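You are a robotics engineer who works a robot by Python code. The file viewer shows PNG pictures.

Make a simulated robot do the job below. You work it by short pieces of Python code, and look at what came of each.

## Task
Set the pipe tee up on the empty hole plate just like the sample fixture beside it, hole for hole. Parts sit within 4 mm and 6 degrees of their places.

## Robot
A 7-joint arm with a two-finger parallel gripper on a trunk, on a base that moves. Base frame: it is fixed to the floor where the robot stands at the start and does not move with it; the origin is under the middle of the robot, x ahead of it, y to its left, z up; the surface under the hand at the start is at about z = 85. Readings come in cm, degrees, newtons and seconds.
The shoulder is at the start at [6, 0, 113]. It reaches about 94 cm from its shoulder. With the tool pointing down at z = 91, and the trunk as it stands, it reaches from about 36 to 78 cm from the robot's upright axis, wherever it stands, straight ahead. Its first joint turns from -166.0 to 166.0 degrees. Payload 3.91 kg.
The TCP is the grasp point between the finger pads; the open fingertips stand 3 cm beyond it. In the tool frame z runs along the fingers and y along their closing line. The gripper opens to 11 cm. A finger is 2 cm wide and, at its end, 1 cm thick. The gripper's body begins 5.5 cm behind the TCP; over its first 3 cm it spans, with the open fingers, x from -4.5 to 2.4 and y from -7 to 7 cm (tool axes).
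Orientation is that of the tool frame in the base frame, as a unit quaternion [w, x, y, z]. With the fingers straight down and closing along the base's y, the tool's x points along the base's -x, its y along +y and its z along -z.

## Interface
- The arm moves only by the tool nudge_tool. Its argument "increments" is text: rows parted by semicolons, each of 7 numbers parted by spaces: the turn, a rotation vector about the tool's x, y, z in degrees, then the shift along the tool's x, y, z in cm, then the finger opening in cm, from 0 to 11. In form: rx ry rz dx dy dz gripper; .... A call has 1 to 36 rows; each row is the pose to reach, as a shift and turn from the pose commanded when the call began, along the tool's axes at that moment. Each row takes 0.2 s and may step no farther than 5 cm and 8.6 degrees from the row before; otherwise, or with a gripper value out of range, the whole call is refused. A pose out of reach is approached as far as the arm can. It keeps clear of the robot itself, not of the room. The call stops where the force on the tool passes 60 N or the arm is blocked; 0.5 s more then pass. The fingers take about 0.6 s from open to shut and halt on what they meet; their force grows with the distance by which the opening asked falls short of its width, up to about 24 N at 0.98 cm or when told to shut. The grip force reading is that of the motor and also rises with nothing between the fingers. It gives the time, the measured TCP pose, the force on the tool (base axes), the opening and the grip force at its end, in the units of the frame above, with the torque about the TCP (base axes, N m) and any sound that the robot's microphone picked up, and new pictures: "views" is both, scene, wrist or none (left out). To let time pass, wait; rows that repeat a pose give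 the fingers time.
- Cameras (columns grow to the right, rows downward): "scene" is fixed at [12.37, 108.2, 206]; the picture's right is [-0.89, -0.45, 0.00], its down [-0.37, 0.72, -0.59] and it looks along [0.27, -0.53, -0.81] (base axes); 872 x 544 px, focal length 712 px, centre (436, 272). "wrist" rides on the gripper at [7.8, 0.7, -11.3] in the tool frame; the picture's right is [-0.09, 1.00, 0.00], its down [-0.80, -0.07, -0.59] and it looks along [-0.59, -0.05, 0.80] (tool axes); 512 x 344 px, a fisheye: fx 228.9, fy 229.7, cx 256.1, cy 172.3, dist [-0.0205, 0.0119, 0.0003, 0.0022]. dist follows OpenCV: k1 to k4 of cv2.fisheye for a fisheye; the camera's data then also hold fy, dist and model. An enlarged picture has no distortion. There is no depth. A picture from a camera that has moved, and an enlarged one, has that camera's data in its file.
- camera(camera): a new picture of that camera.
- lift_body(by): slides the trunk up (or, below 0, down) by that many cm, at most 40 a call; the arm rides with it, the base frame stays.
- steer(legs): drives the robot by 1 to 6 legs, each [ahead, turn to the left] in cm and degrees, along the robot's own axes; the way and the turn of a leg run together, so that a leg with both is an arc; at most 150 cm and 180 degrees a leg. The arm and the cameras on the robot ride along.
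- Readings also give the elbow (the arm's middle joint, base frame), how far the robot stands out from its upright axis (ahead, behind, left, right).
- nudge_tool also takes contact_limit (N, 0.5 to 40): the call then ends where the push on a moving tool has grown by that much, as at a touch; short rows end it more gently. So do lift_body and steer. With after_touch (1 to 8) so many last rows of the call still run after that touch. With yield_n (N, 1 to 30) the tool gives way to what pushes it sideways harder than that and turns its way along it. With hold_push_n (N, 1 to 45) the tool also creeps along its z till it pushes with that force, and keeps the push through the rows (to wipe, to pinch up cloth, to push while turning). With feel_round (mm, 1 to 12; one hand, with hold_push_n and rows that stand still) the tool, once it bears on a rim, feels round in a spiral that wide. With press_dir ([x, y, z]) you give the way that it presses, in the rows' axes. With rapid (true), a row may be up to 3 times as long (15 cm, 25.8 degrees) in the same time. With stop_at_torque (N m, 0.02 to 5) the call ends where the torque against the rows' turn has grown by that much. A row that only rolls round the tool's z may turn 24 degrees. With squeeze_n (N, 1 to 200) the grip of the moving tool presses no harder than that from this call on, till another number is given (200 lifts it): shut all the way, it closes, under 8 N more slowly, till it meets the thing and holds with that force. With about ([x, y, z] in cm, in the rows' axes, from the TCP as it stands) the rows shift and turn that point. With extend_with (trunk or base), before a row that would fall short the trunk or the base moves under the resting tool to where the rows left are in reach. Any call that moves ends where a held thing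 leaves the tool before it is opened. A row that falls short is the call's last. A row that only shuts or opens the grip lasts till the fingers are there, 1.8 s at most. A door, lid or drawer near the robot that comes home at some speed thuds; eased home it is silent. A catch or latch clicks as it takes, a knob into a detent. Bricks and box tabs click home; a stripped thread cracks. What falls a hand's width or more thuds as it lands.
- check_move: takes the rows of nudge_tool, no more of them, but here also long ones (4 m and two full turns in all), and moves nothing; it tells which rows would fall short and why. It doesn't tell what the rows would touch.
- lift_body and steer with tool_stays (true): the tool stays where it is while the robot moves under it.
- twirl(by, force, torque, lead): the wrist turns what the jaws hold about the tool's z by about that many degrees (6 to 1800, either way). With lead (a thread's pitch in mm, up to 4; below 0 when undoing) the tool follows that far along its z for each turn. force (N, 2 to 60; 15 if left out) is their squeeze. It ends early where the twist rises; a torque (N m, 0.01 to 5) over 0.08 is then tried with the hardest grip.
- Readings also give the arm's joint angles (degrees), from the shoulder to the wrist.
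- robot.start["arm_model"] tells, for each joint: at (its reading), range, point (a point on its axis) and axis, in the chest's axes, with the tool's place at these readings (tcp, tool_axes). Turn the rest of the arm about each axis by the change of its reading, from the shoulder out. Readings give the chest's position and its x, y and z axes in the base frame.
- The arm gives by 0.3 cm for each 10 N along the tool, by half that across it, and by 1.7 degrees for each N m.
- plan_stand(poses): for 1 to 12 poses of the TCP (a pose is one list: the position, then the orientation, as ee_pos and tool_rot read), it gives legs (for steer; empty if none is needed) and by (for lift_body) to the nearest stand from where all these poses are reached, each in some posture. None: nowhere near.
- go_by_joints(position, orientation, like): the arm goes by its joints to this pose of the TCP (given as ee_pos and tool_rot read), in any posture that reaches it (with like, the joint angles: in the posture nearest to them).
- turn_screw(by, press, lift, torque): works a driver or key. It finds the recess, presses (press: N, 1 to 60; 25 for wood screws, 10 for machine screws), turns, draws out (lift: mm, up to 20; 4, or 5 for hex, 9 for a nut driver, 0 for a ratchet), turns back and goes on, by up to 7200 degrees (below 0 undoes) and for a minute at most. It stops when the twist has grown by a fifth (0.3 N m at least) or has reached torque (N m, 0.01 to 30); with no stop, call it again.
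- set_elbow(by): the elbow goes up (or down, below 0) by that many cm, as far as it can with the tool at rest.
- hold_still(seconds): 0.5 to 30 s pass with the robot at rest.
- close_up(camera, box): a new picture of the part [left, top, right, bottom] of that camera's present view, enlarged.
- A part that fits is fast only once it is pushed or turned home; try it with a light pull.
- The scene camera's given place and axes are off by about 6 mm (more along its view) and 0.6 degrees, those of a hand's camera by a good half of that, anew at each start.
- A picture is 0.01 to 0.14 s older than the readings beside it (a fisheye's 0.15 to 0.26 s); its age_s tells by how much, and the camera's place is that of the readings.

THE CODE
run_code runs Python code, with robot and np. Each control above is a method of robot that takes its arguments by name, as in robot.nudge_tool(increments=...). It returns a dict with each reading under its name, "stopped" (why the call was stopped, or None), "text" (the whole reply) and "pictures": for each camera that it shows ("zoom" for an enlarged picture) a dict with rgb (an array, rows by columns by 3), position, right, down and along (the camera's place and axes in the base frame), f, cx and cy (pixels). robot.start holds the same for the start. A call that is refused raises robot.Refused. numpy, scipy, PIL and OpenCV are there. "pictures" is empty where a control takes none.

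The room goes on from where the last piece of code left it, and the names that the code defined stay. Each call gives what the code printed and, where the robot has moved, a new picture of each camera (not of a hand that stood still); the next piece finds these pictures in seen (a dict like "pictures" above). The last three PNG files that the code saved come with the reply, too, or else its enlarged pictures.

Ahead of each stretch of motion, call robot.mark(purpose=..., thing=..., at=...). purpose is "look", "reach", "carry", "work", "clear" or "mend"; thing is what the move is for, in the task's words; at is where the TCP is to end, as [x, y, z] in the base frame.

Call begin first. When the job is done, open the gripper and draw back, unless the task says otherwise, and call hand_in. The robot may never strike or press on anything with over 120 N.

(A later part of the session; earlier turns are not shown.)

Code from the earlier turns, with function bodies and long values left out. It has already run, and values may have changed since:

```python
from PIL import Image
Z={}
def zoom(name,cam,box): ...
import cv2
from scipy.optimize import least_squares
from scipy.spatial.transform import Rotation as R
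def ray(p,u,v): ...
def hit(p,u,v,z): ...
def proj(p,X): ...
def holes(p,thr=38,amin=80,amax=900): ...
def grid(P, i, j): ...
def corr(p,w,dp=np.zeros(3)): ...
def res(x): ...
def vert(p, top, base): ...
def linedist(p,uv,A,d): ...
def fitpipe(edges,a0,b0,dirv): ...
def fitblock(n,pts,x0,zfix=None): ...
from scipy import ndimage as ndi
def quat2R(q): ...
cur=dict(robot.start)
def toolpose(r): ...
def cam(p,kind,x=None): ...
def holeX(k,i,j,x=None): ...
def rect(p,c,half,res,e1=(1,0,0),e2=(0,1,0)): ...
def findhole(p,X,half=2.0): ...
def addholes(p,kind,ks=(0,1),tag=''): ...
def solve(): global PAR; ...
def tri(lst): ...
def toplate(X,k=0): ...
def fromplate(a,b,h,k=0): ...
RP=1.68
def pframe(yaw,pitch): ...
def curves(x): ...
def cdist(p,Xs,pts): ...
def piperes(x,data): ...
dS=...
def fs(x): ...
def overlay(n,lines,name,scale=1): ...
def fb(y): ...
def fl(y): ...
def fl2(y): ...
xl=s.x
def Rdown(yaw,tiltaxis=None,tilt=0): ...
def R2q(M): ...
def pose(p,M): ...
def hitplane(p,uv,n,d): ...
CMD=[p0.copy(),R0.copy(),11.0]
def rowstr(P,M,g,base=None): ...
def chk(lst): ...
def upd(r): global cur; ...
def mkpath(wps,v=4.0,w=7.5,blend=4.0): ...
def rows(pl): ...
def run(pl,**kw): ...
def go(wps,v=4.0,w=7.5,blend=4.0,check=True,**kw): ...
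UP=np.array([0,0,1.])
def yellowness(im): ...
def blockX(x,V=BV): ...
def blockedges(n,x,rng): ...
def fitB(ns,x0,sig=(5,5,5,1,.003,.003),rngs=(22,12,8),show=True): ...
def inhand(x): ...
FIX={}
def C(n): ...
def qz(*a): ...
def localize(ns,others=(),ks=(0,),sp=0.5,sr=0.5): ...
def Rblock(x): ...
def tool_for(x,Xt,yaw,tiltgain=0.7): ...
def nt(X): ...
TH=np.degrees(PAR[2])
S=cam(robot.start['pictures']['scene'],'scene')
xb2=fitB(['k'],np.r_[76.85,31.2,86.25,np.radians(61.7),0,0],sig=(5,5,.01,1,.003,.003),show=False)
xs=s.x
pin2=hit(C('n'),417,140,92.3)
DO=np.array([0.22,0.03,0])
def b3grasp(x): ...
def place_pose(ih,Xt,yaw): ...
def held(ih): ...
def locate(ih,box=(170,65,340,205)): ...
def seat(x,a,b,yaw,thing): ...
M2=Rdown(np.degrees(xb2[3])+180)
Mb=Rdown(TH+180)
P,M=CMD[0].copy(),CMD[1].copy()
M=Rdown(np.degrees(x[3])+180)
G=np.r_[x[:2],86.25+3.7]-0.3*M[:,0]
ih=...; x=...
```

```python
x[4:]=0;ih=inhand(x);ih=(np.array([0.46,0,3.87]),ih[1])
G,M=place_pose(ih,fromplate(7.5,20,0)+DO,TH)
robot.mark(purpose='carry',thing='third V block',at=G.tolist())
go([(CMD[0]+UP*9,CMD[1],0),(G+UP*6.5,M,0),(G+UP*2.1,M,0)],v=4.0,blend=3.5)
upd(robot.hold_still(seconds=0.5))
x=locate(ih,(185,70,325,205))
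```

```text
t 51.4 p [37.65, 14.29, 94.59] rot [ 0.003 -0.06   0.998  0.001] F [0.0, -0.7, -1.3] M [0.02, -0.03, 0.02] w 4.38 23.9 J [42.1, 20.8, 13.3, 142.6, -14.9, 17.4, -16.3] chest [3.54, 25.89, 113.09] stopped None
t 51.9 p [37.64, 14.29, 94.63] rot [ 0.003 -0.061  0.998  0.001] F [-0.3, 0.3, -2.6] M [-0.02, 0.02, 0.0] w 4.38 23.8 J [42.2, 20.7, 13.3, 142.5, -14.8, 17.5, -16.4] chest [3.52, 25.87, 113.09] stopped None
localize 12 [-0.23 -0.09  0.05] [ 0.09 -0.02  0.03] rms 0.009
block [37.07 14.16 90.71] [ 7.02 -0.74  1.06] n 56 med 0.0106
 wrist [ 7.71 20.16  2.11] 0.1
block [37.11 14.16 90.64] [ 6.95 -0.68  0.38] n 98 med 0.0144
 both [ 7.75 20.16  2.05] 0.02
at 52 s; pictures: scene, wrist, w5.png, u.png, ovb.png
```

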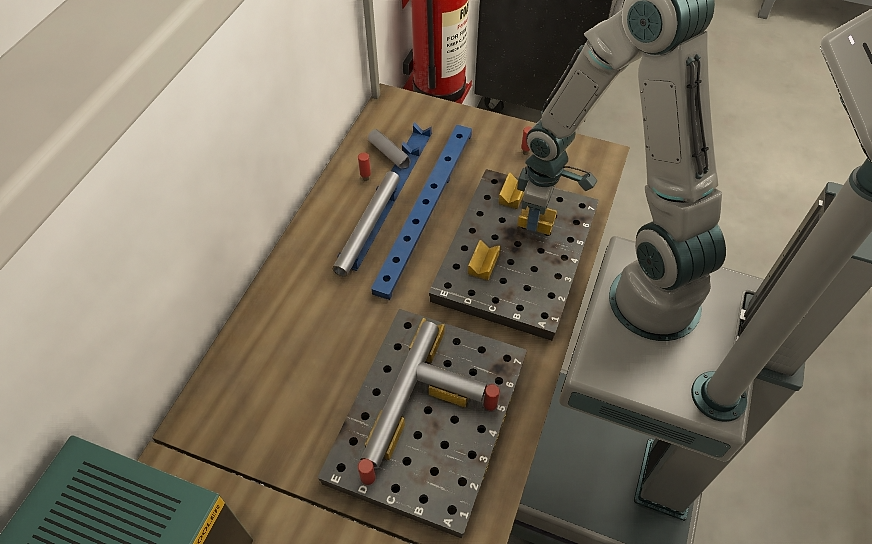

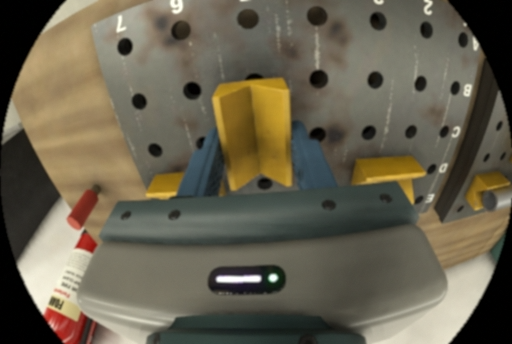

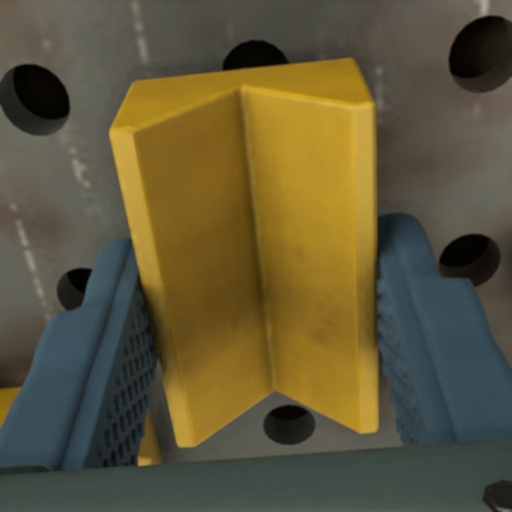

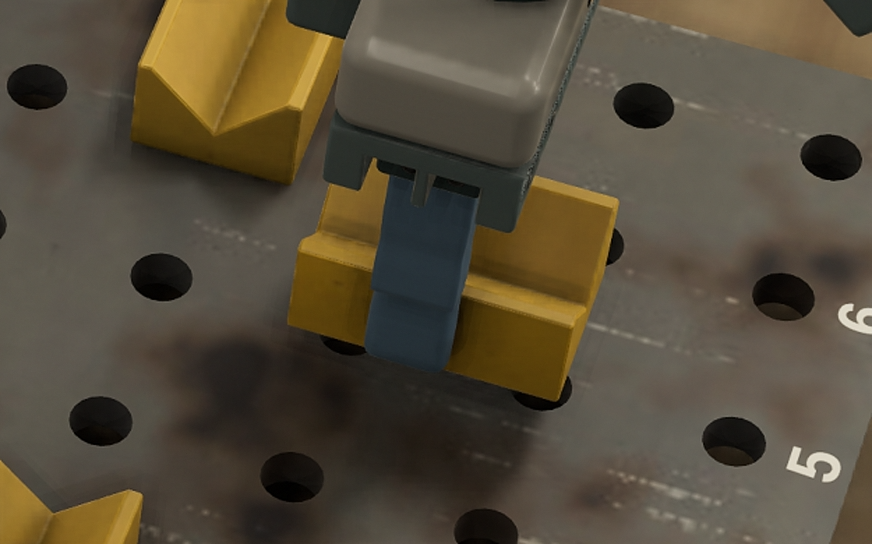

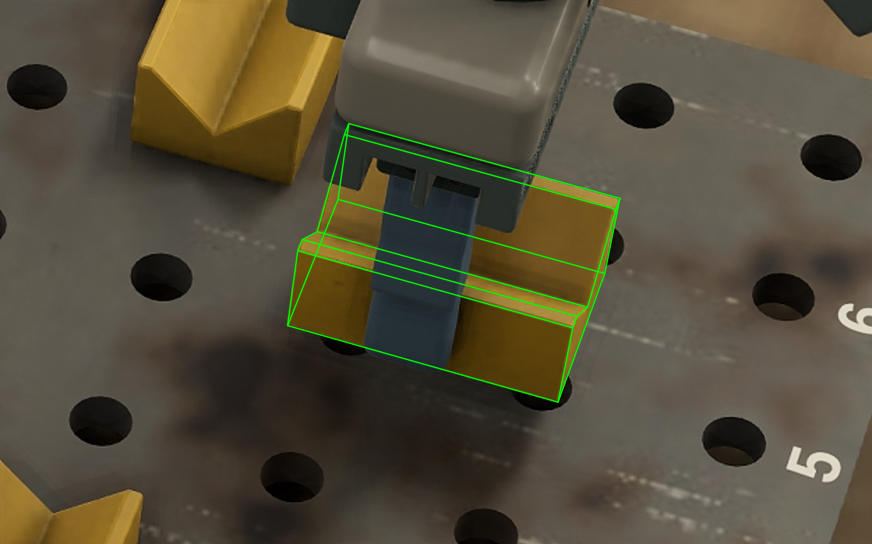

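```python
seat(x,7.5,20,TH,'third V block')
x=locate(ih,(185,70,325,205))
```

```text
t 54.4 p [37.33, 14.26, 92.54] rot [ 0.004 -0.061  0.998  0.005] F [0.0, -0.7, -3.7] M [0.0, 0.01, 0.0] w 4.38 23.7 J [40.4, 24.1, 11.0, 143.2, -16.3, 13.4, -15.4] chest [3.53, 25.88, 113.07] stopped stopped in row 9: the force on the tool changed by as much as was asked; the commanded pose now lies on the row's line, as far along as the tool got
localize 9 [-0.06 -0.08  0.03] [ 0.1   0.05 -0.04] rms 0.018
block [36.74 14.27 88.72] [6.97 0.14 1.31] n 54 med 0.0108
 wrist [ 7.39 20.01  0.13] 0.05
block [36.79 14.28 88.64] [6.97 0.19 0.29] n 95 med 0.0118
 both [ 7.44 20.01  0.05] 0.05
at 54 s; pictures: scene, wrist, w5.png, u.png, ovb.png
```

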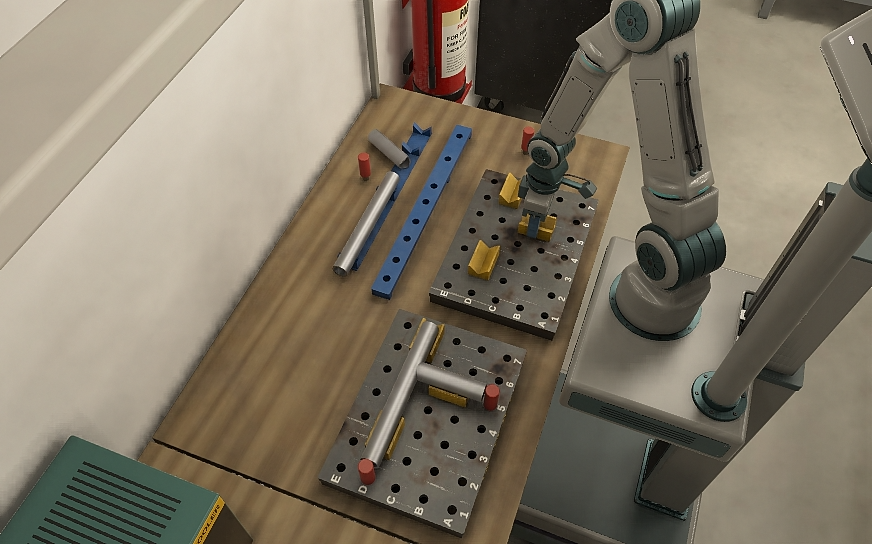

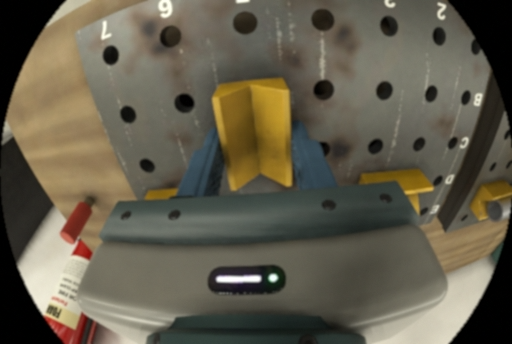

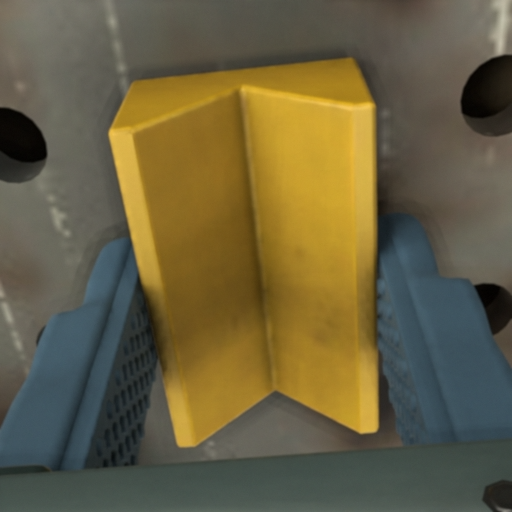

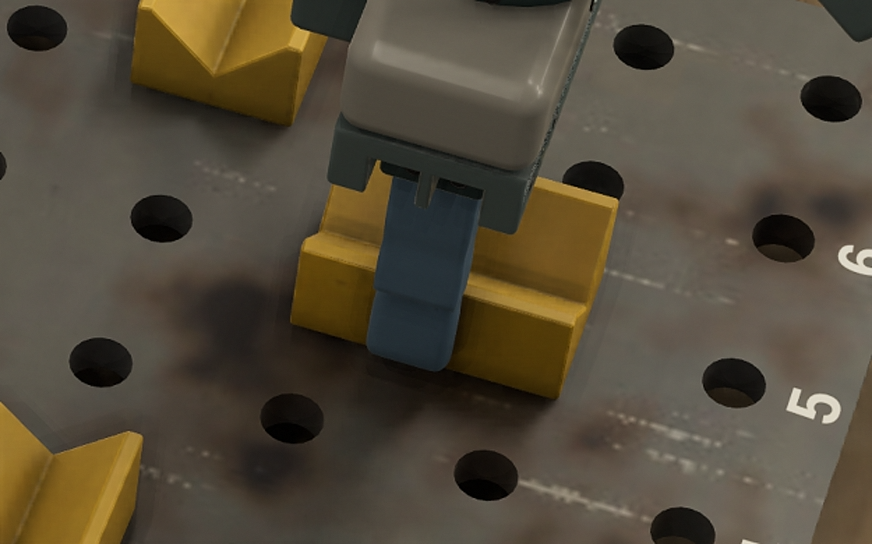

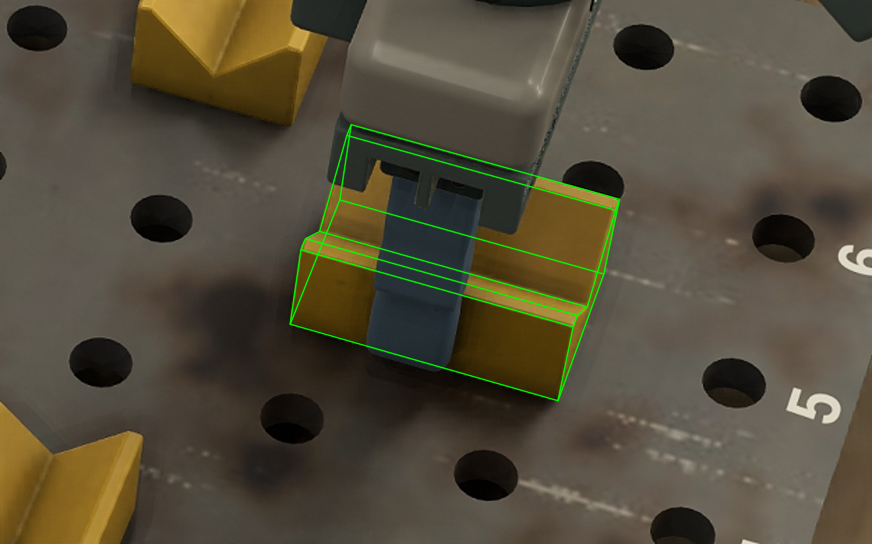

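```python
PR,PL=1.235,5.52
ang=np.linspace(0,2*np.pi,90,endpoint=False)
PV=np.r_[np.c_[PR*np.cos(ang),PR*np.sin(ang),0*ang+0.04],np.c_[PR*np.cos(ang),PR*np.sin(ang),0*ang+PL-0.04]]
def pinX(x,V=PV): return x[:3]+V@R.from_rotvec([x[3],x[4],0]).as_matrix().T   # x[:3]: centre of the body's underside
def pinedges(n,x,rng):
    p=C(n);im=p['rgb'].astype(np.float32);H,Wd=im.shape[:2];uv=proj(p,pinX(x))
    h=cv2.convexHull(uv.astype(np.float32),returnPoints=False)[:,0];cen=uv.mean(0)
    Y=(im[...,0]-im[...,1])/(im[...,0]+15);out=[]
    for i,j in zip(h,np.roll(h,-1)):
        L=np.linalg.norm(uv[j]-uv[i]);t=(uv[j]-uv[i])/L;no=np.array([t[1],-t[0]])
        if no@(uv[i]-cen)<0:no=-no
        for a in ([.5] if L<20 else np.linspace(.05,.95,int(L/6))):
            Xl=PV[i]*(1-a)+PV[j]*a;c=proj(p,pinX(x,Xl[None]))[0]
            if not(rng+2<c[0]<Wd-rng-2 and rng+2<c[1]<H-rng-2): continue
            ts=np.arange(-rng,rng+.01,.5);q=c+ts[:,None]*no-.5
            pr=ndi.map_coordinates(Y,[q[:,1],q[:,0]],order=1);d=-ndi.gaussian_filter1d(pr,2.5,order=1);k=np.argmax(d)
            if k<6 or k>len(ts)-7: continue
            ki,ko=max(k-8,0),min(k+8,len(ts)-1)
            if pr[ki]<0.33 or pr[ki]-pr[ko]<0.15 or pr[ko]<-0.1: continue
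            out.append((n,Xl,c+ts[k]*no,no))
    return out
def fitP(ns,x0,sig=(5,5,5,.003,.003),rngs=(22,12,8),show=True):
    x=np.array(x0,float);x0=x.copy()
    for rng in rngs:
        E=sum([pinedges(n,x,rng) for n in ns],[]);cs={n:C(n) for n in ns}
        def f(x):
            r=[((proj(cs[n],pinX(x,Xl[None]))[0]-q)@no)*np.linalg.norm(cs[n]['position']-x[:3])/cs[n]['f']/0.02 for n,Xl,q,no in E]
            return np.r_[r,(x-x0)/np.array(sig)]
        s=least_squares(f,x,loss='soft_l1');x=s.x
    print('pin',x[:3].round(2),np.degrees(x[3:]).round(2),'n',len(E),'med',(np.median(abs(s.fun[:-5]))*0.02).round(3))
    if show:
        V=pinX(x);overlay(ns[0],[V[:90],V[90:]],'ovb')
    return x
qz('n','scene',[340,145,390,190])
xp=fitP(['n'],np.r_[pin2-UP*PL,0,0],sig=(5,5,.01,.003,.003),show=False)
M2=Rdown(180);G=xp[:3]+DO+UP*5.0
robot.mark(purpose='clear',thing='third V block',at=(CMD[0]+UP*5).tolist())
P,M=CMD[0].copy(),CMD[1].copy()
run([(P,M,5.6)])
robot.mark(purpose='reach',thing='red pin',at=G.tolist())
go([(P+UP*6.5,M,5.6),(G+UP*8,M2,4.6),(G+UP*4.8,M2,4.6)],v=4.0,blend=3)
upd(robot.hold_still(seconds=0.5))
qz('w8','wrist',[200,75,315,190]);qz('w8s','wrist',[120,50,250,180])
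x=fitP(['w8'],np.r_[xp[:3]+DO,0,0],sig=(5,5,.1,.003,.003),rngs=(35,22,12,8))
```

```text
pin [78.12 15.81 86.78] [-0.18 -0.16] n 158 med 0.0
t 55.0 p [37.32, 14.25, 92.54] rot [ 0.004 -0.061  0.998  0.005] F [-0.2, 0.7, -0.1] M [0.0, -0.01, 0.04] w 5.55 0.0 J [40.4, 24.1, 11.0, 143.1, -16.4, 13.4, -15.4] chest [3.51, 25.88, 113.09] stopped None
t 58.3 p [78.31, 15.67, 96.62] rot [ 0.     0.     1.    -0.001] F [-1.0, 0.1, -0.8] M [0.03, -0.04, 0.06] w 4.6 0.0 J [20.4, 64.5, 14.0, 47.6, -13.6, 69.1, -3.4] chest [3.51, 25.98, 113.12] stopped None
t 58.8 p [78.3, 15.66, 96.67] rot [ 0.001  0.     1.    -0.001] F [0.2, -0.1, 0.1] M [0.02, 0.0, 0.0] w 4.6 0.1 J [20.5, 64.4, 14.0, 47.7, -13.6, 69.0, -3.4] chest [3.49, 25.98, 113.12] stopped None
pin [78.26 15.66 86.92] [-0.01 -0.4 ] n 122 med 0.001
at 59 s; pictures: scene, wrist, w8.png, w8s.png, ovb.png
```

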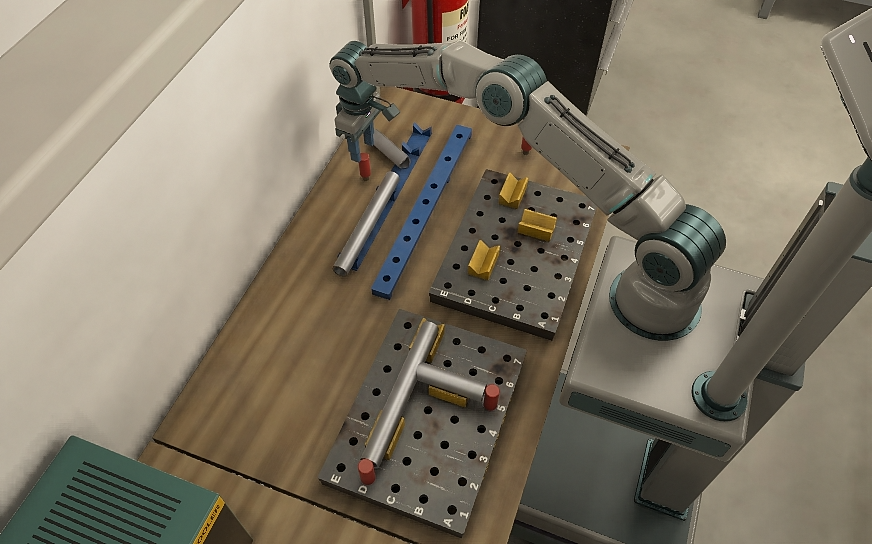

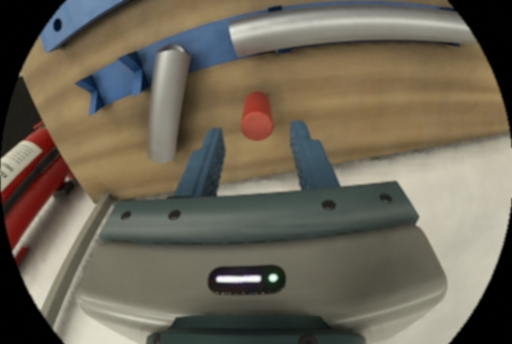

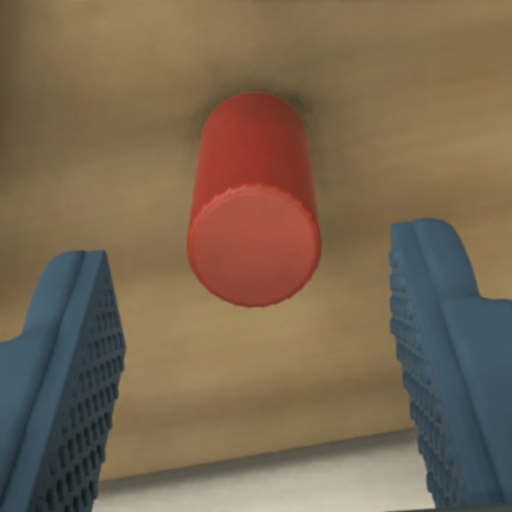

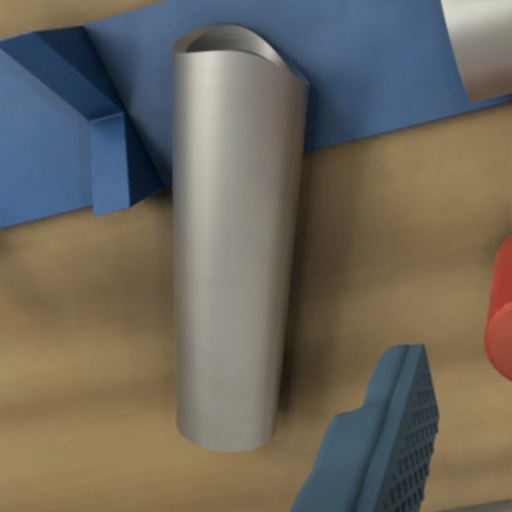

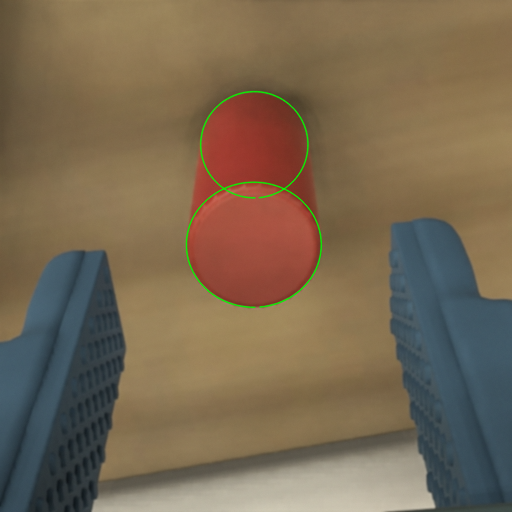

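```python
qz('w8t','wrist',[135,30,205,100]);qz('w8l','wrist',[215,5,330,75]);qz('w8m','wrist',[380,5,480,70])
DO2=x[:3]-xp[:3];print(DO2)
M=Rdown(180);G=np.r_[x[:2],86.85+5.0]
robot.mark(purpose='reach',thing='red pin',at=G.tolist())
go([(G,M,3.8)],v=2.0)
qz('w9','wrist',[195,95,315,205])
x=fitP(['w9'],x,sig=(.3,.3,.2,.005,.005),show=False);print(CMD[1].T@(x[:3]-CMD[0]))
if np.linalg.norm(x[:2]-CMD[0][:2])<0.5 and len(pinedges('w9',x,8))>20:
    run([(CMD[0],CMD[1],0)])
    qz('w9','wrist',[195,95,315,205])
    x=fitP(['w9'],x,sig=(.3,.3,.3,.02,.02));print(CMD[1].T@(x[:3]-CMD[0]))
```

```text
[ 0.13252371 -0.14845126  0.14015704]
t 60.4 p [78.28, 15.67, 91.74] rot [ 0.     0.     1.    -0.001] F [-1.1, 0.6, -0.1] M [0.07, 0.02, 0.0] w 3.76 0.0 J [20.2, 68.2, 13.3, 48.2, -13.8, 64.8, -3.2] chest [3.49, 25.98, 113.12] stopped None
pin [78.2  15.73 86.67] [-0.06 -0.14] n 136 med 0.008
[0.08324975 0.07130004 5.06532203]
t 61.0 p [78.29, 15.65, 91.75] rot [ 0.     0.     1.    -0.001] F [-0.2, 0.3, 0.5] M [-0.04, 0.01, 0.0] w 2.48 23.5 J [20.2, 68.2, 13.3, 48.2, -13.8, 64.8, -3.2] chest [3.49, 25.98, 113.12] stopped None
pin [78.1  15.76 86.95] [-0.11 -1.76] n 106 med 0.01
[0.18747981 0.11853726 4.80192271]
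at 61 s; pictures: scene, wrist, w8m.png, w9.png, ovb.png
```

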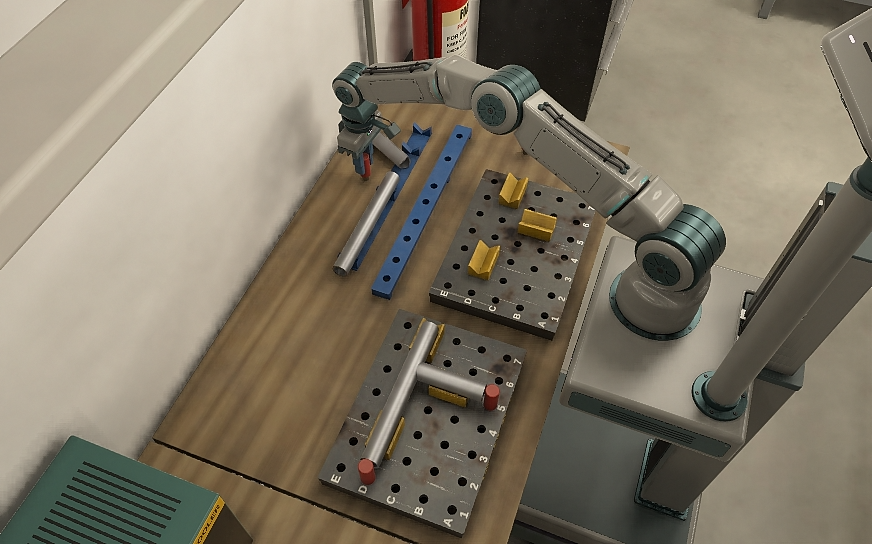

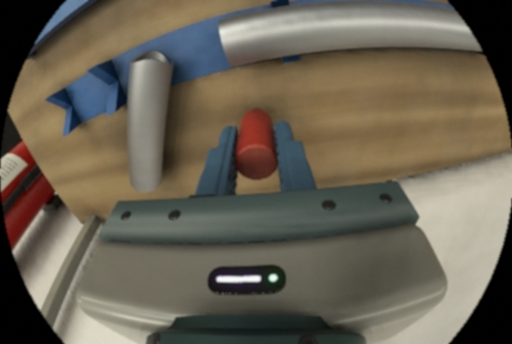

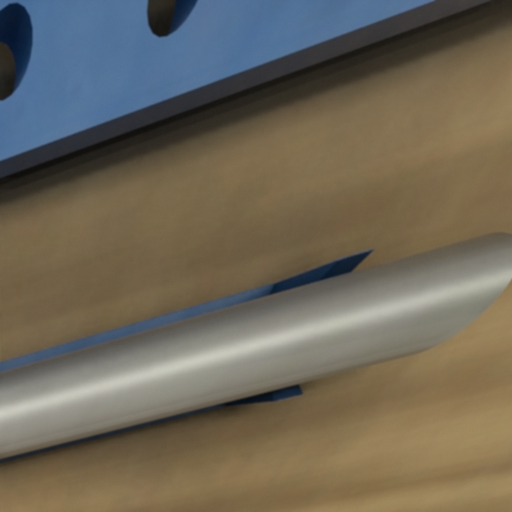

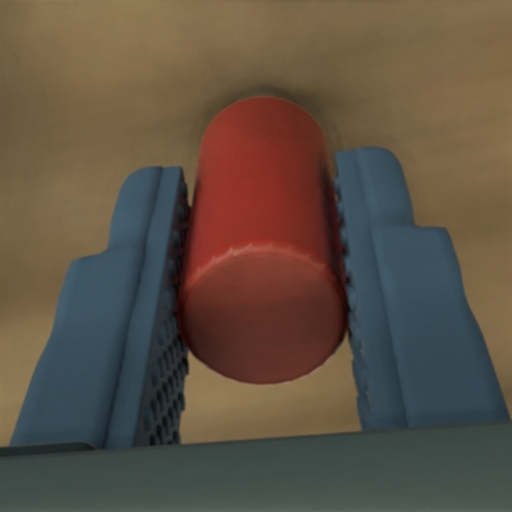

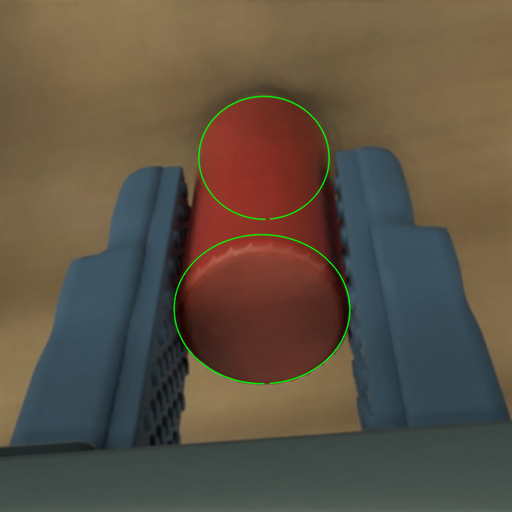

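```python
ihp=np.array([0.1,0.05,4.95]);M=Rdown(TH+180)
G=fromplate(15,0,0)+np.array([0.2,0.05,0])-M@ihp
robot.mark(purpose='carry',thing='red pin',at=G.tolist())
go([(CMD[0]+UP*8.5,CMD[1],0),(G+UP*6.8,M,0),(G+UP*2.7,M,0)],v=4.0,blend=3.5)
upd(robot.hold_still(seconds=0.5))
def locatep(ihp,axis=None):
    P,M=toolpose(cur);x0=np.r_[P+M@ihp,0,0];uv=proj(S,x0[:3])[0]
    qz('w5b','wrist',[110,0,400,200]);qz('w5','wrist',[185,70,325,205]);qz('u','scene',[int(uv[0]-35),int(uv[1]-30),int(uv[0]+35),int(uv[1]+18)])
    fx=localize(['w5b','w5'],ks=(0,1));x0[:3]+=fx[:3]+np.cross(fx[3:],x0[:3]-Z['w5']['position'])
    x=fitP(['w5'],x0,sig=(.5,.5,.1,.005,.005));print(' wrist',toplate(x[:3]).round(2))
    x=fitP(['u','w5'],x,sig=(.5,.5,.5,.015,.015),rngs=(14,8));print(' both',toplate(x[:3]).round(2),'peg tip',toplate(pinX(x,np.array([[0,0,-1.8]]))[0]).round(2))
    return x
x=locatep(ihp)
```

```text
t 64.4 p [42.21, 35.32, 96.24] rot [ 0.    -0.061  0.998  0.002] F [0.0, -0.4, -2.9] M [0.02, 0.0, 0.03] w 2.48 24.0 J [6.6, 20.9, 17.0, 136.7, -14.4, 23.9, 21.8] chest [3.51, 26.02, 113.17] stopped None
t 64.9 p [42.13, 35.37, 96.22] rot [ 0.    -0.061  0.998  0.002] F [0.2, 0.0, -2.1] M [-0.01, 0.0, 0.04] w 2.48 24.1 J [6.5, 21.0, 16.9, 136.7, -14.5, 23.7, 21.8] chest [3.5, 26.02, 113.16] stopped None
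localize 13 [-0.12 -0.08  0.16] [ 0.07  0.02 -0.13] rms 0.006
pin [41.9  35.28 91.14] [0.13 0.97] n 116 med 0.011
 wrist [15.05 -0.23  2.55]
pin [41.88 35.29 91.21] [0.24 0.38] n 172 med 0.011
 both [15.03 -0.24  2.62] peg tip [15.02 -0.24  0.82]
at 65 s; pictures: scene, wrist, w5.png, u.png, ovb.png
```

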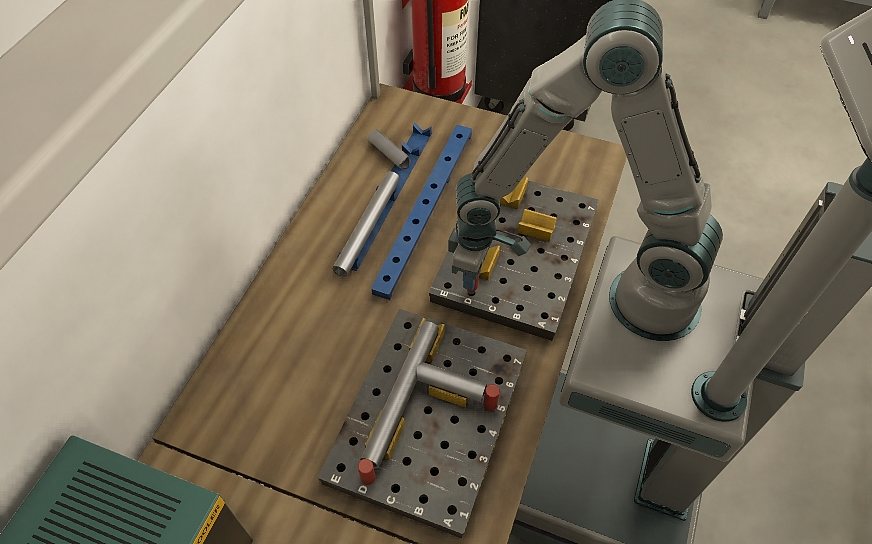

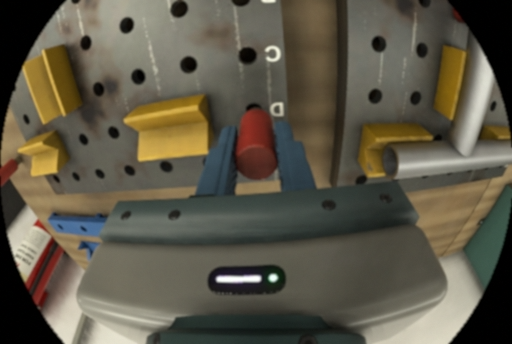

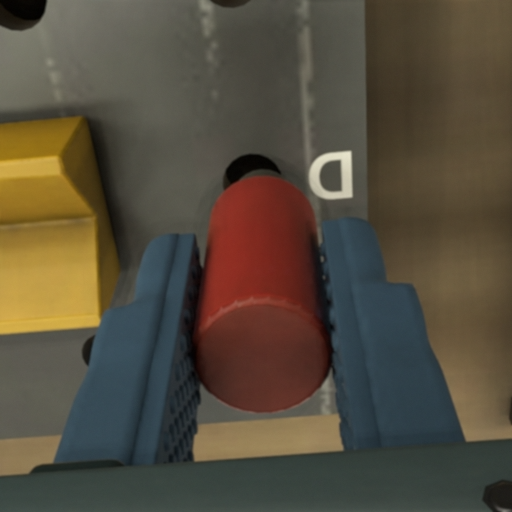

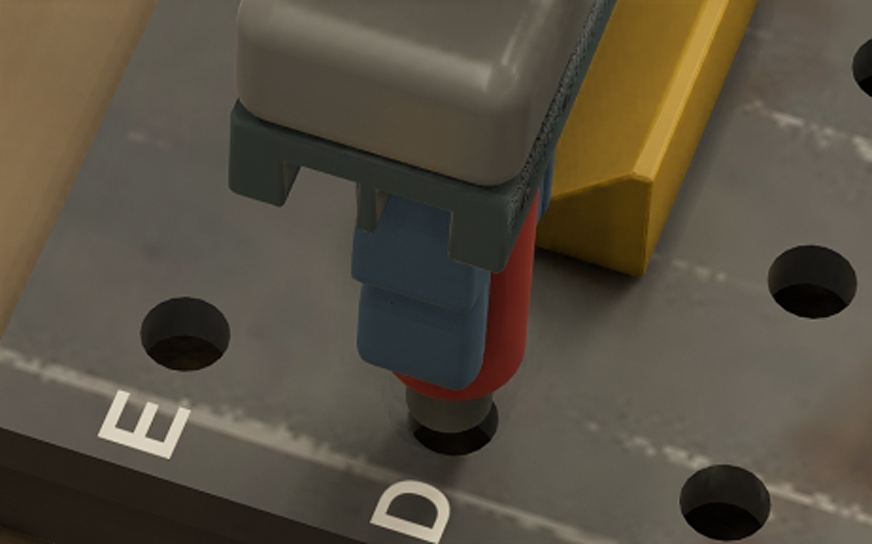

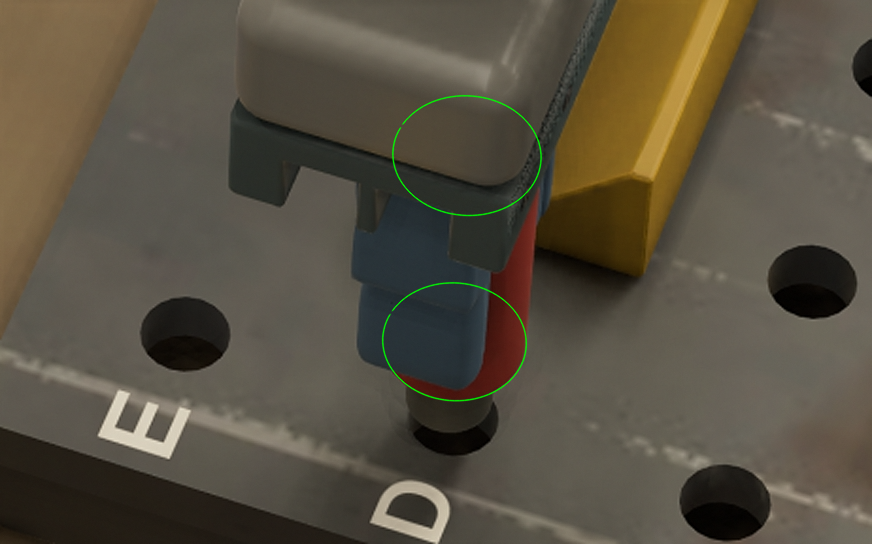

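```python
def seatp(x,a,b,thing):
    tip=pinX(x,np.array([[0,0,-1.0]]))[0];Xt=fromplate(a,b,0);h0=toplate(x[:3])[2]
    Pt=CMD[0]+np.r_[(Xt-tip)[:2],-h0];Mt=CMD[1].copy()
    robot.mark(purpose='carry',thing=thing,at=Pt.tolist())
    hs=[h0-0.15,(h0+1.8)/2,1.8,1.5,1.1,0.7,0.3,0.0,-0.2,-0.4]
    return run([(Pt+UP*h,Mt,0) for h in hs],contact_limit=10)
seatp(x,15,0,'red pin')
x=locatep(ihp)
```

```text
t 67.1 p [42.11, 35.0, 93.63] rot [ 0.001 -0.061  0.998  0.002] F [-1.1, 0.2, 5.2] M [-0.04, 0.0, 0.01] w 2.48 23.5 J [3.9, 25.2, 13.6, 137.0, -17.2, 19.2, 24.0] chest [3.44, 25.86, 113.26] stopped None
localize 9 [-0.17 -0.07  0.29] [ 0.14  0.14 -0.01] rms 0.01
pin [41.9  35.05 88.67] [0.4  0.08] n 106 med 0.012
 wrist [15.02  0.    0.08]
pin [41.92 35.06 88.61] [0.49 0.43] n 163 med 0.011
 both [15.04  0.    0.01] peg tip [15.03 -0.02 -1.79]
at 67 s; pictures: scene, wrist, w5.png, u.png, ovb.png
```

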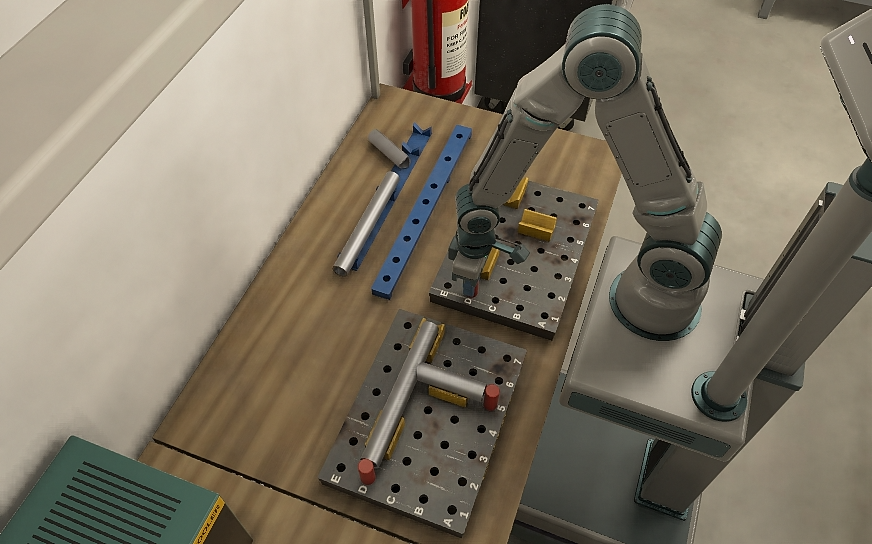

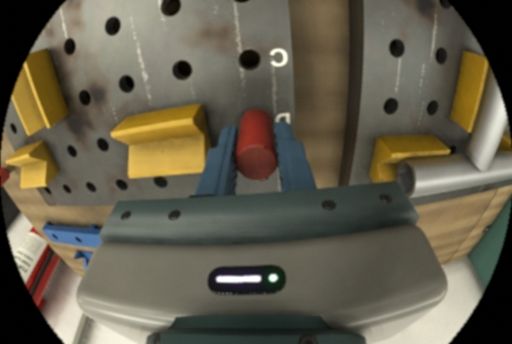

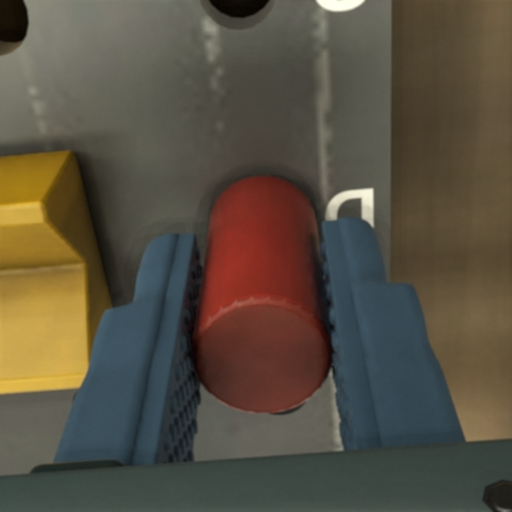

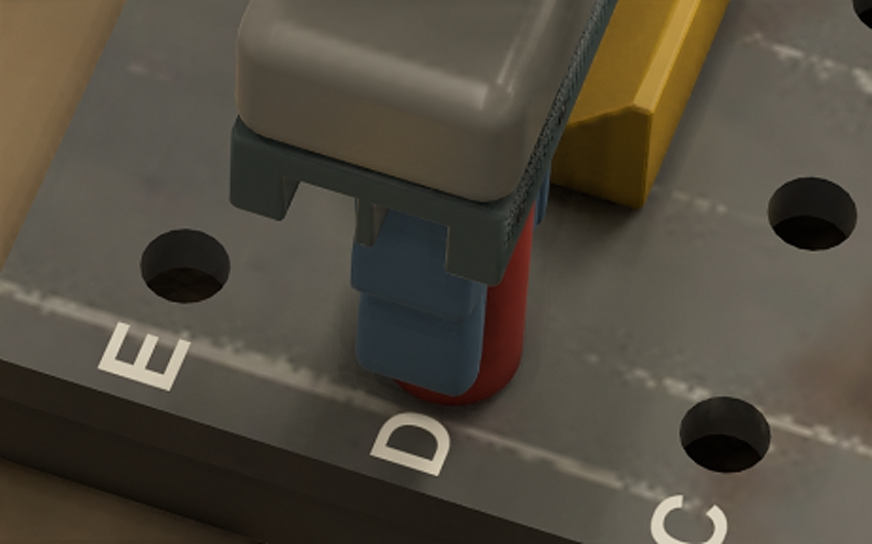

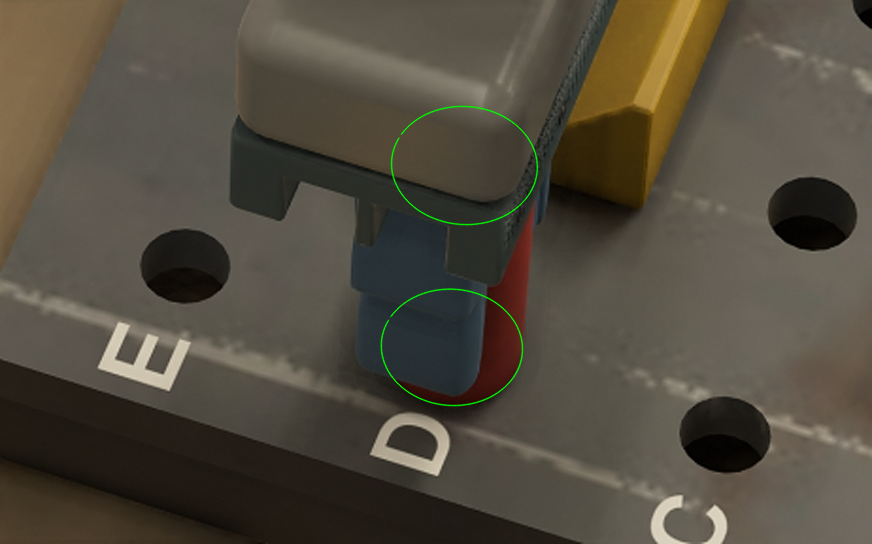

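```python
for n in['w8l','w8t']: Image.fromarray(Z[n]['rgb']).save(n+'.png')
for n in['w8l','w8t','w8m','w8s']: FIX[n]=np.r_[-DO2,0,0,0]
qz('v','scene',[320,235,380,290])
```

```text
at 67 s; pictures: w8l.png, w8t.png, v.png
```

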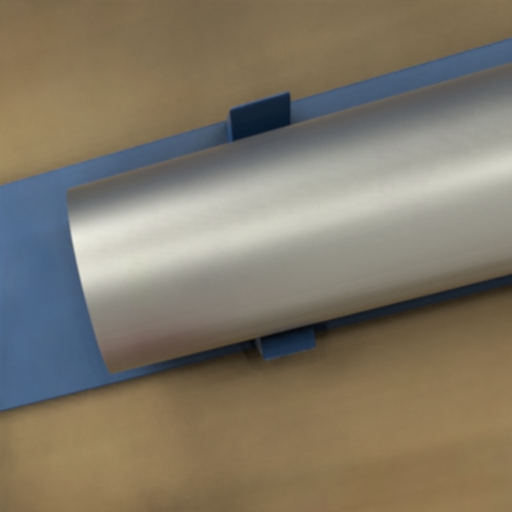

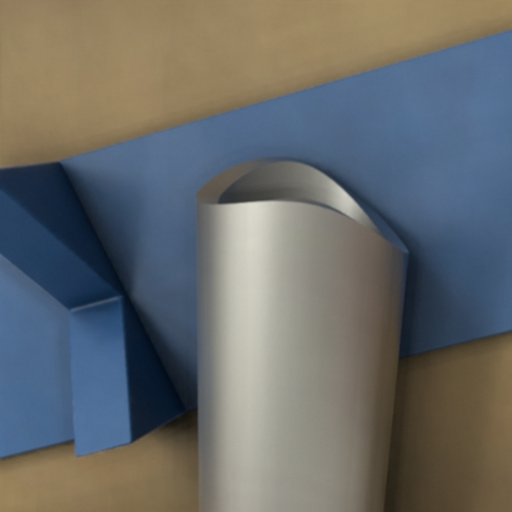

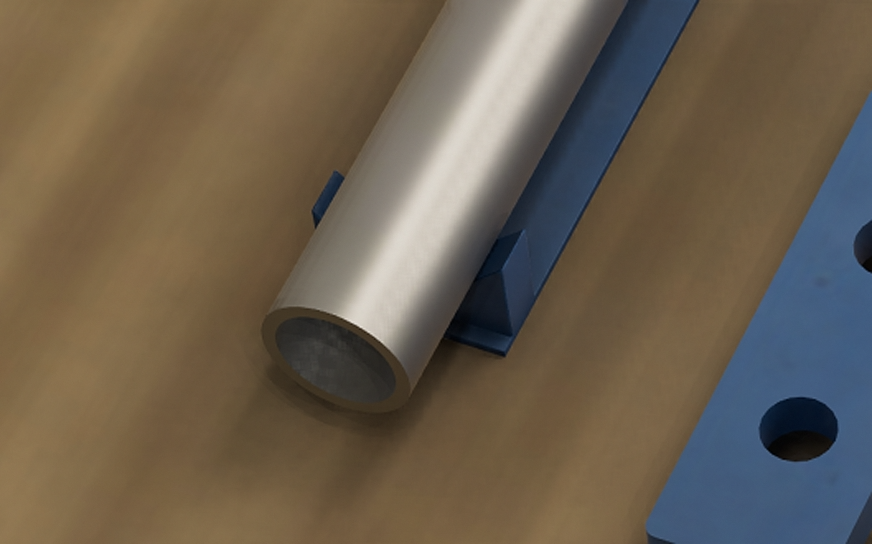

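```python
dL=[('v','flat',[(262,332),(270,313),(295,306),(330,313),(370,334),(400,362),(411,388),(400,408),(370,413),(330,402),(285,374)]),('v','side',[(280,290),(443,3),(420,372),(626,3)]),
('n','side',[(700,340),(600,505),(850,440),(797,540)]),('n','out',[(715,325),(745,319),(790,329),(830,360),(853,395)]),
('w8l','side',[(80,186),(200,151),(400,94),(505,65),(130,369),(240,342),(400,301),(505,275)]),('w8l','out',[(68,205),(73,245),(83,290),(96,335),(106,363)]),('w8m','side',[(5,372),(200,316),(420,254),(100,435),(350,370)])]
def fl2(y): return piperes(np.r_[y[:4],0,0,y[4],0,0,1.38],dL)/0.03
s=least_squares(fl2,np.r_[xl[:4],28],loss='soft_l1');xl=s.x;print(xl.round(2),np.degrees(xl[3]),(s.fun*.03).round(2))
dS2=dS+[('w8t','out',[(198,195),(225,170),(270,158),(310,165),(345,190),(380,222),(406,250),(205,204),(250,201),(300,202),(340,213),(375,231)]),('w8t','side',[(198,260),(199,500),(403,320),(387,500)]),
('w8s','side',[(175,250),(177,410),(294,250),(279,400)]),('w8s','flat',[(185,438),(225,450),(265,444)])]
def fs2(x): return np.r_[piperes(x,dS2)/0.02,(x[2]-85-RP)/0.1,x[8]/1]
s=least_squares(fs2,xs,loss='soft_l1');print(s.x.round(2),np.degrees(s.x[3:6]).round(1),np.std(s.fun));xs=s.x
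overlay('w8t',curves(xs).values(),'ov1')
d,sd,u=pframe(xs[3],xs[4])
for uv in [(77,456),(130,443),(188,410)]:
    X=hit(C('w8t'),*uv,87.5 if uv[0]<150 else 85.3)-xs[:3];print('prong',round(X@d,2),round(X@sd,2))
print(tri([('w8t',(77,456)),('o',(415,16))]),tri([('w8t',(130,443)),('o',(391,59))]))
```

```text
[68.23 42.25 87.65 -1.45 28.02] -83.08064045243462 [-0.01  0.01  0.02  0.01 -0.    0.    0.02  0.01  0.01  0.01  0.03  0.02  0.04 -0.04 -0.01 -0.06  0.03  0.03  0.07 -0.01  0.01  0.03 -0.02 -0.03 -0.02 -0.
  0.01  0.    0.01  0.01 -0.01 -0.01 -0.01  0.04  0.03 -0.01 -0.03 -0.02  0.02  0.02  0.04 -0.09]
[82.86  4.13 86.7   2.75  0.01  0.41 11.77  0.6   0.31  1.39] [157.7   0.6  23.7] 1.7360780264903966
prong 6.75 3.71
prong 7.29 2.75
prong 7.37 2.62
(array([75.23475526,  3.15173803, 87.38365905]), [np.float64(0.021), np.float64(0.021)]) (array([75.0963366 ,  4.25455864, 87.37678159]), [np.float64(0.023), np.float64(0.023)])
at 67 s; pictures: ov1.png
```

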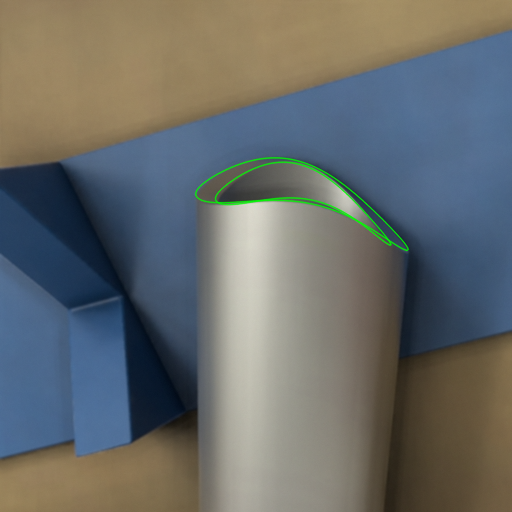

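```python
dl=np.array([np.cos(xl[3]),np.sin(xl[3]),0]);CL=xl[:3]+dl*14.01
M2=Rdown(np.degrees(xl[3])+180);G=CL+np.array([0.2,0,0])+UP*1.8
robot.mark(purpose='clear',thing='red pin',at=(CMD[0]+UP*5).tolist())
P,M=CMD[0].copy(),CMD[1].copy()
run([(P,M,3.8)])
robot.mark(purpose='reach',thing='long pipe',at=G.tolist())
go([(P+UP*6,M,3.8),(G+UP*8.5,M2,5.6),(G+UP*4.5,M2,5.6)],v=4.0,w=8.2,blend=2.5)
upd(robot.hold_still(seconds=0.5))
qz('w10','wrist',[150,0,360,200]);qz('w10b','wrist',[100,0,410,100])
d=np.array([xl[0]+.2,xl[1],xl[2],xl[3],0,0,28.02,0,0,1.38])
def sidelines(n,x):
    p=C(n);d,_,_=pframe(x[3],x[4]);v=p['position']-x[:3];v-=d*(v@d);D=np.linalg.norm(v);v/=D;w=np.cross(d,v);c=RP/D
    return [np.array([x[:3]+RP*(c*v+sg*np.sqrt(1-c*c)*w)+d*t for t in np.linspace(0,x[6],30)]) for sg in(1,-1)]
def ovpipe(n,x,name):
    p=C(n);L=[l[((l-p['position'])@p['along'])>2] for l in list(curves(x).values())+sidelines(n,x)]
    overlay(n,[l for l in L if len(l)>1],name)
ovpipe('w10',d,'ov1');ovpipe('w10b',d,'ov2')
```

```text
t 68.1 p [42.13, 35.01, 93.63] rot [ 0.    -0.061  0.998  0.002] F [-0.4, -0.2, 0.3] M [-0.02, -0.01, 0.05] w 3.85 0.1 J [4.0, 25.1, 13.7, 137.0, -17.1, 19.3, 23.9] chest [3.48, 25.86, 113.25] stopped None
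t 71.5 p [70.19, 28.47, 93.78] rot [-0.002  0.665  0.747 -0.001] F [-0.6, 1.1, 1.0] M [-0.02, -0.02, 0.0] w 5.56 0.1 J [1.5, 51.0, -4.8, 79.6, 4.9, 49.8, 81.7] chest [3.49, 25.87, 113.29] stopped None
t 72.0 p [70.17, 28.47, 93.81] rot [-0.002  0.664  0.747  0.   ] F [0.0, 0.3, -0.1] M [0.02, -0.02, 0.0] w 5.56 0.1 J [1.5, 50.9, -4.8, 79.7, 4.9, 49.8, 81.7] chest [3.48, 25.86, 113.28] stopped None
at 72 s; pictures: scene, wrist, w10b.png, ov1.png, ov2.png
```

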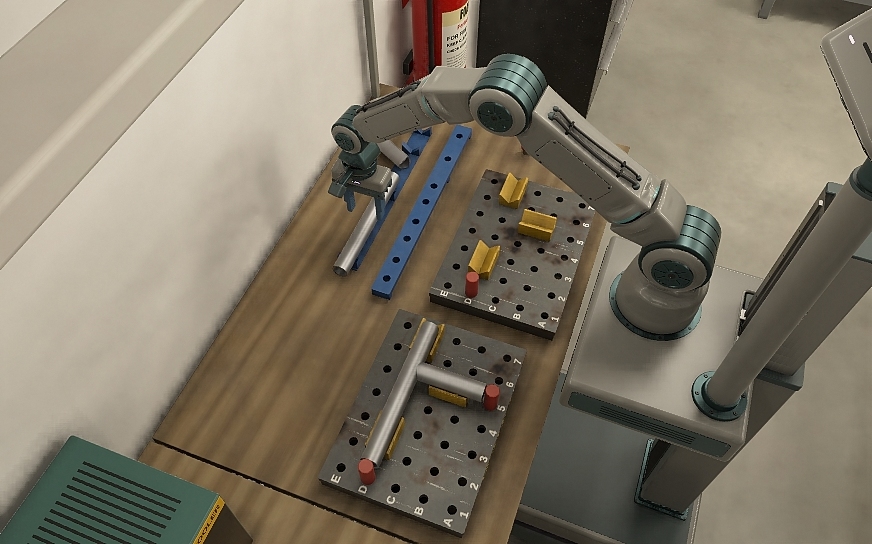

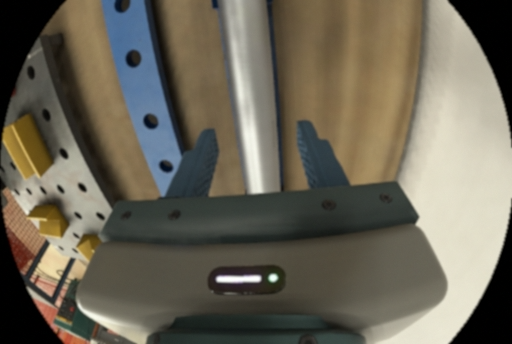

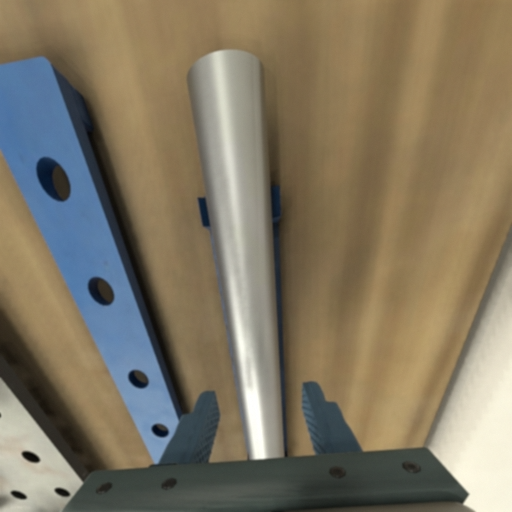

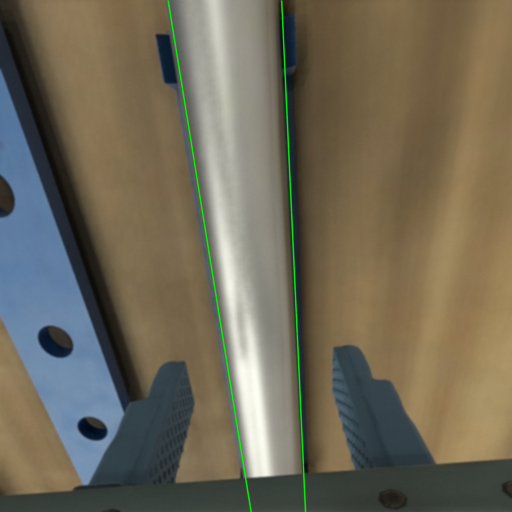

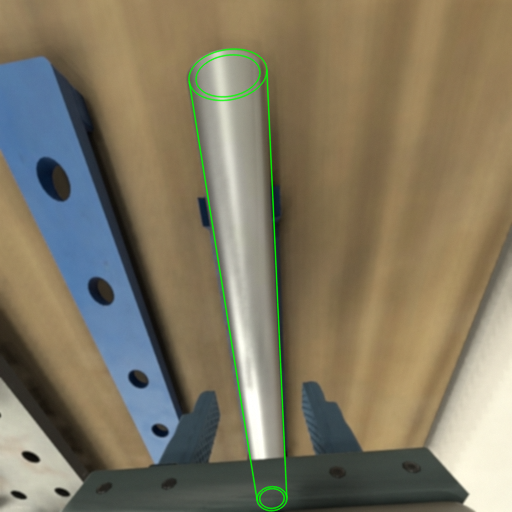

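```python
G=CL+np.array([0.14,0,0])+UP*1.8
robot.mark(purpose='reach',thing='long pipe',at=G.tolist())
go([(G,M2,4.8)],v=2.0)
run([(CMD[0],CMD[1],0)])
qz('w10b','wrist',[100,0,410,100]);ovpipe('w10b',d,'ov2')
```

```text
t 73.2 p [70.02, 28.08, 89.25] rot [0.004 0.665 0.747 0.   ] F [-0.2, -0.3, 0.8] M [-0.03, 0.0, 0.01] w 4.76 0.1 J [1.6, 54.7, -4.8, 80.7, 5.3, 44.5, 81.3] chest [3.49, 25.85, 113.28] stopped None
t 74.2 p [70.11, 28.12, 89.37] rot [ 0.004  0.665  0.747 -0.001] F [-0.5, 0.1, 0.6] M [-0.02, 0.0, -0.02] w 3.27 24.3 J [1.5, 54.8, -4.9, 80.3, 5.3, 44.8, 81.3] chest [3.48, 25.86, 113.29] stopped None
at 74 s; pictures: scene, wrist, w10b.png, ov2.png
```

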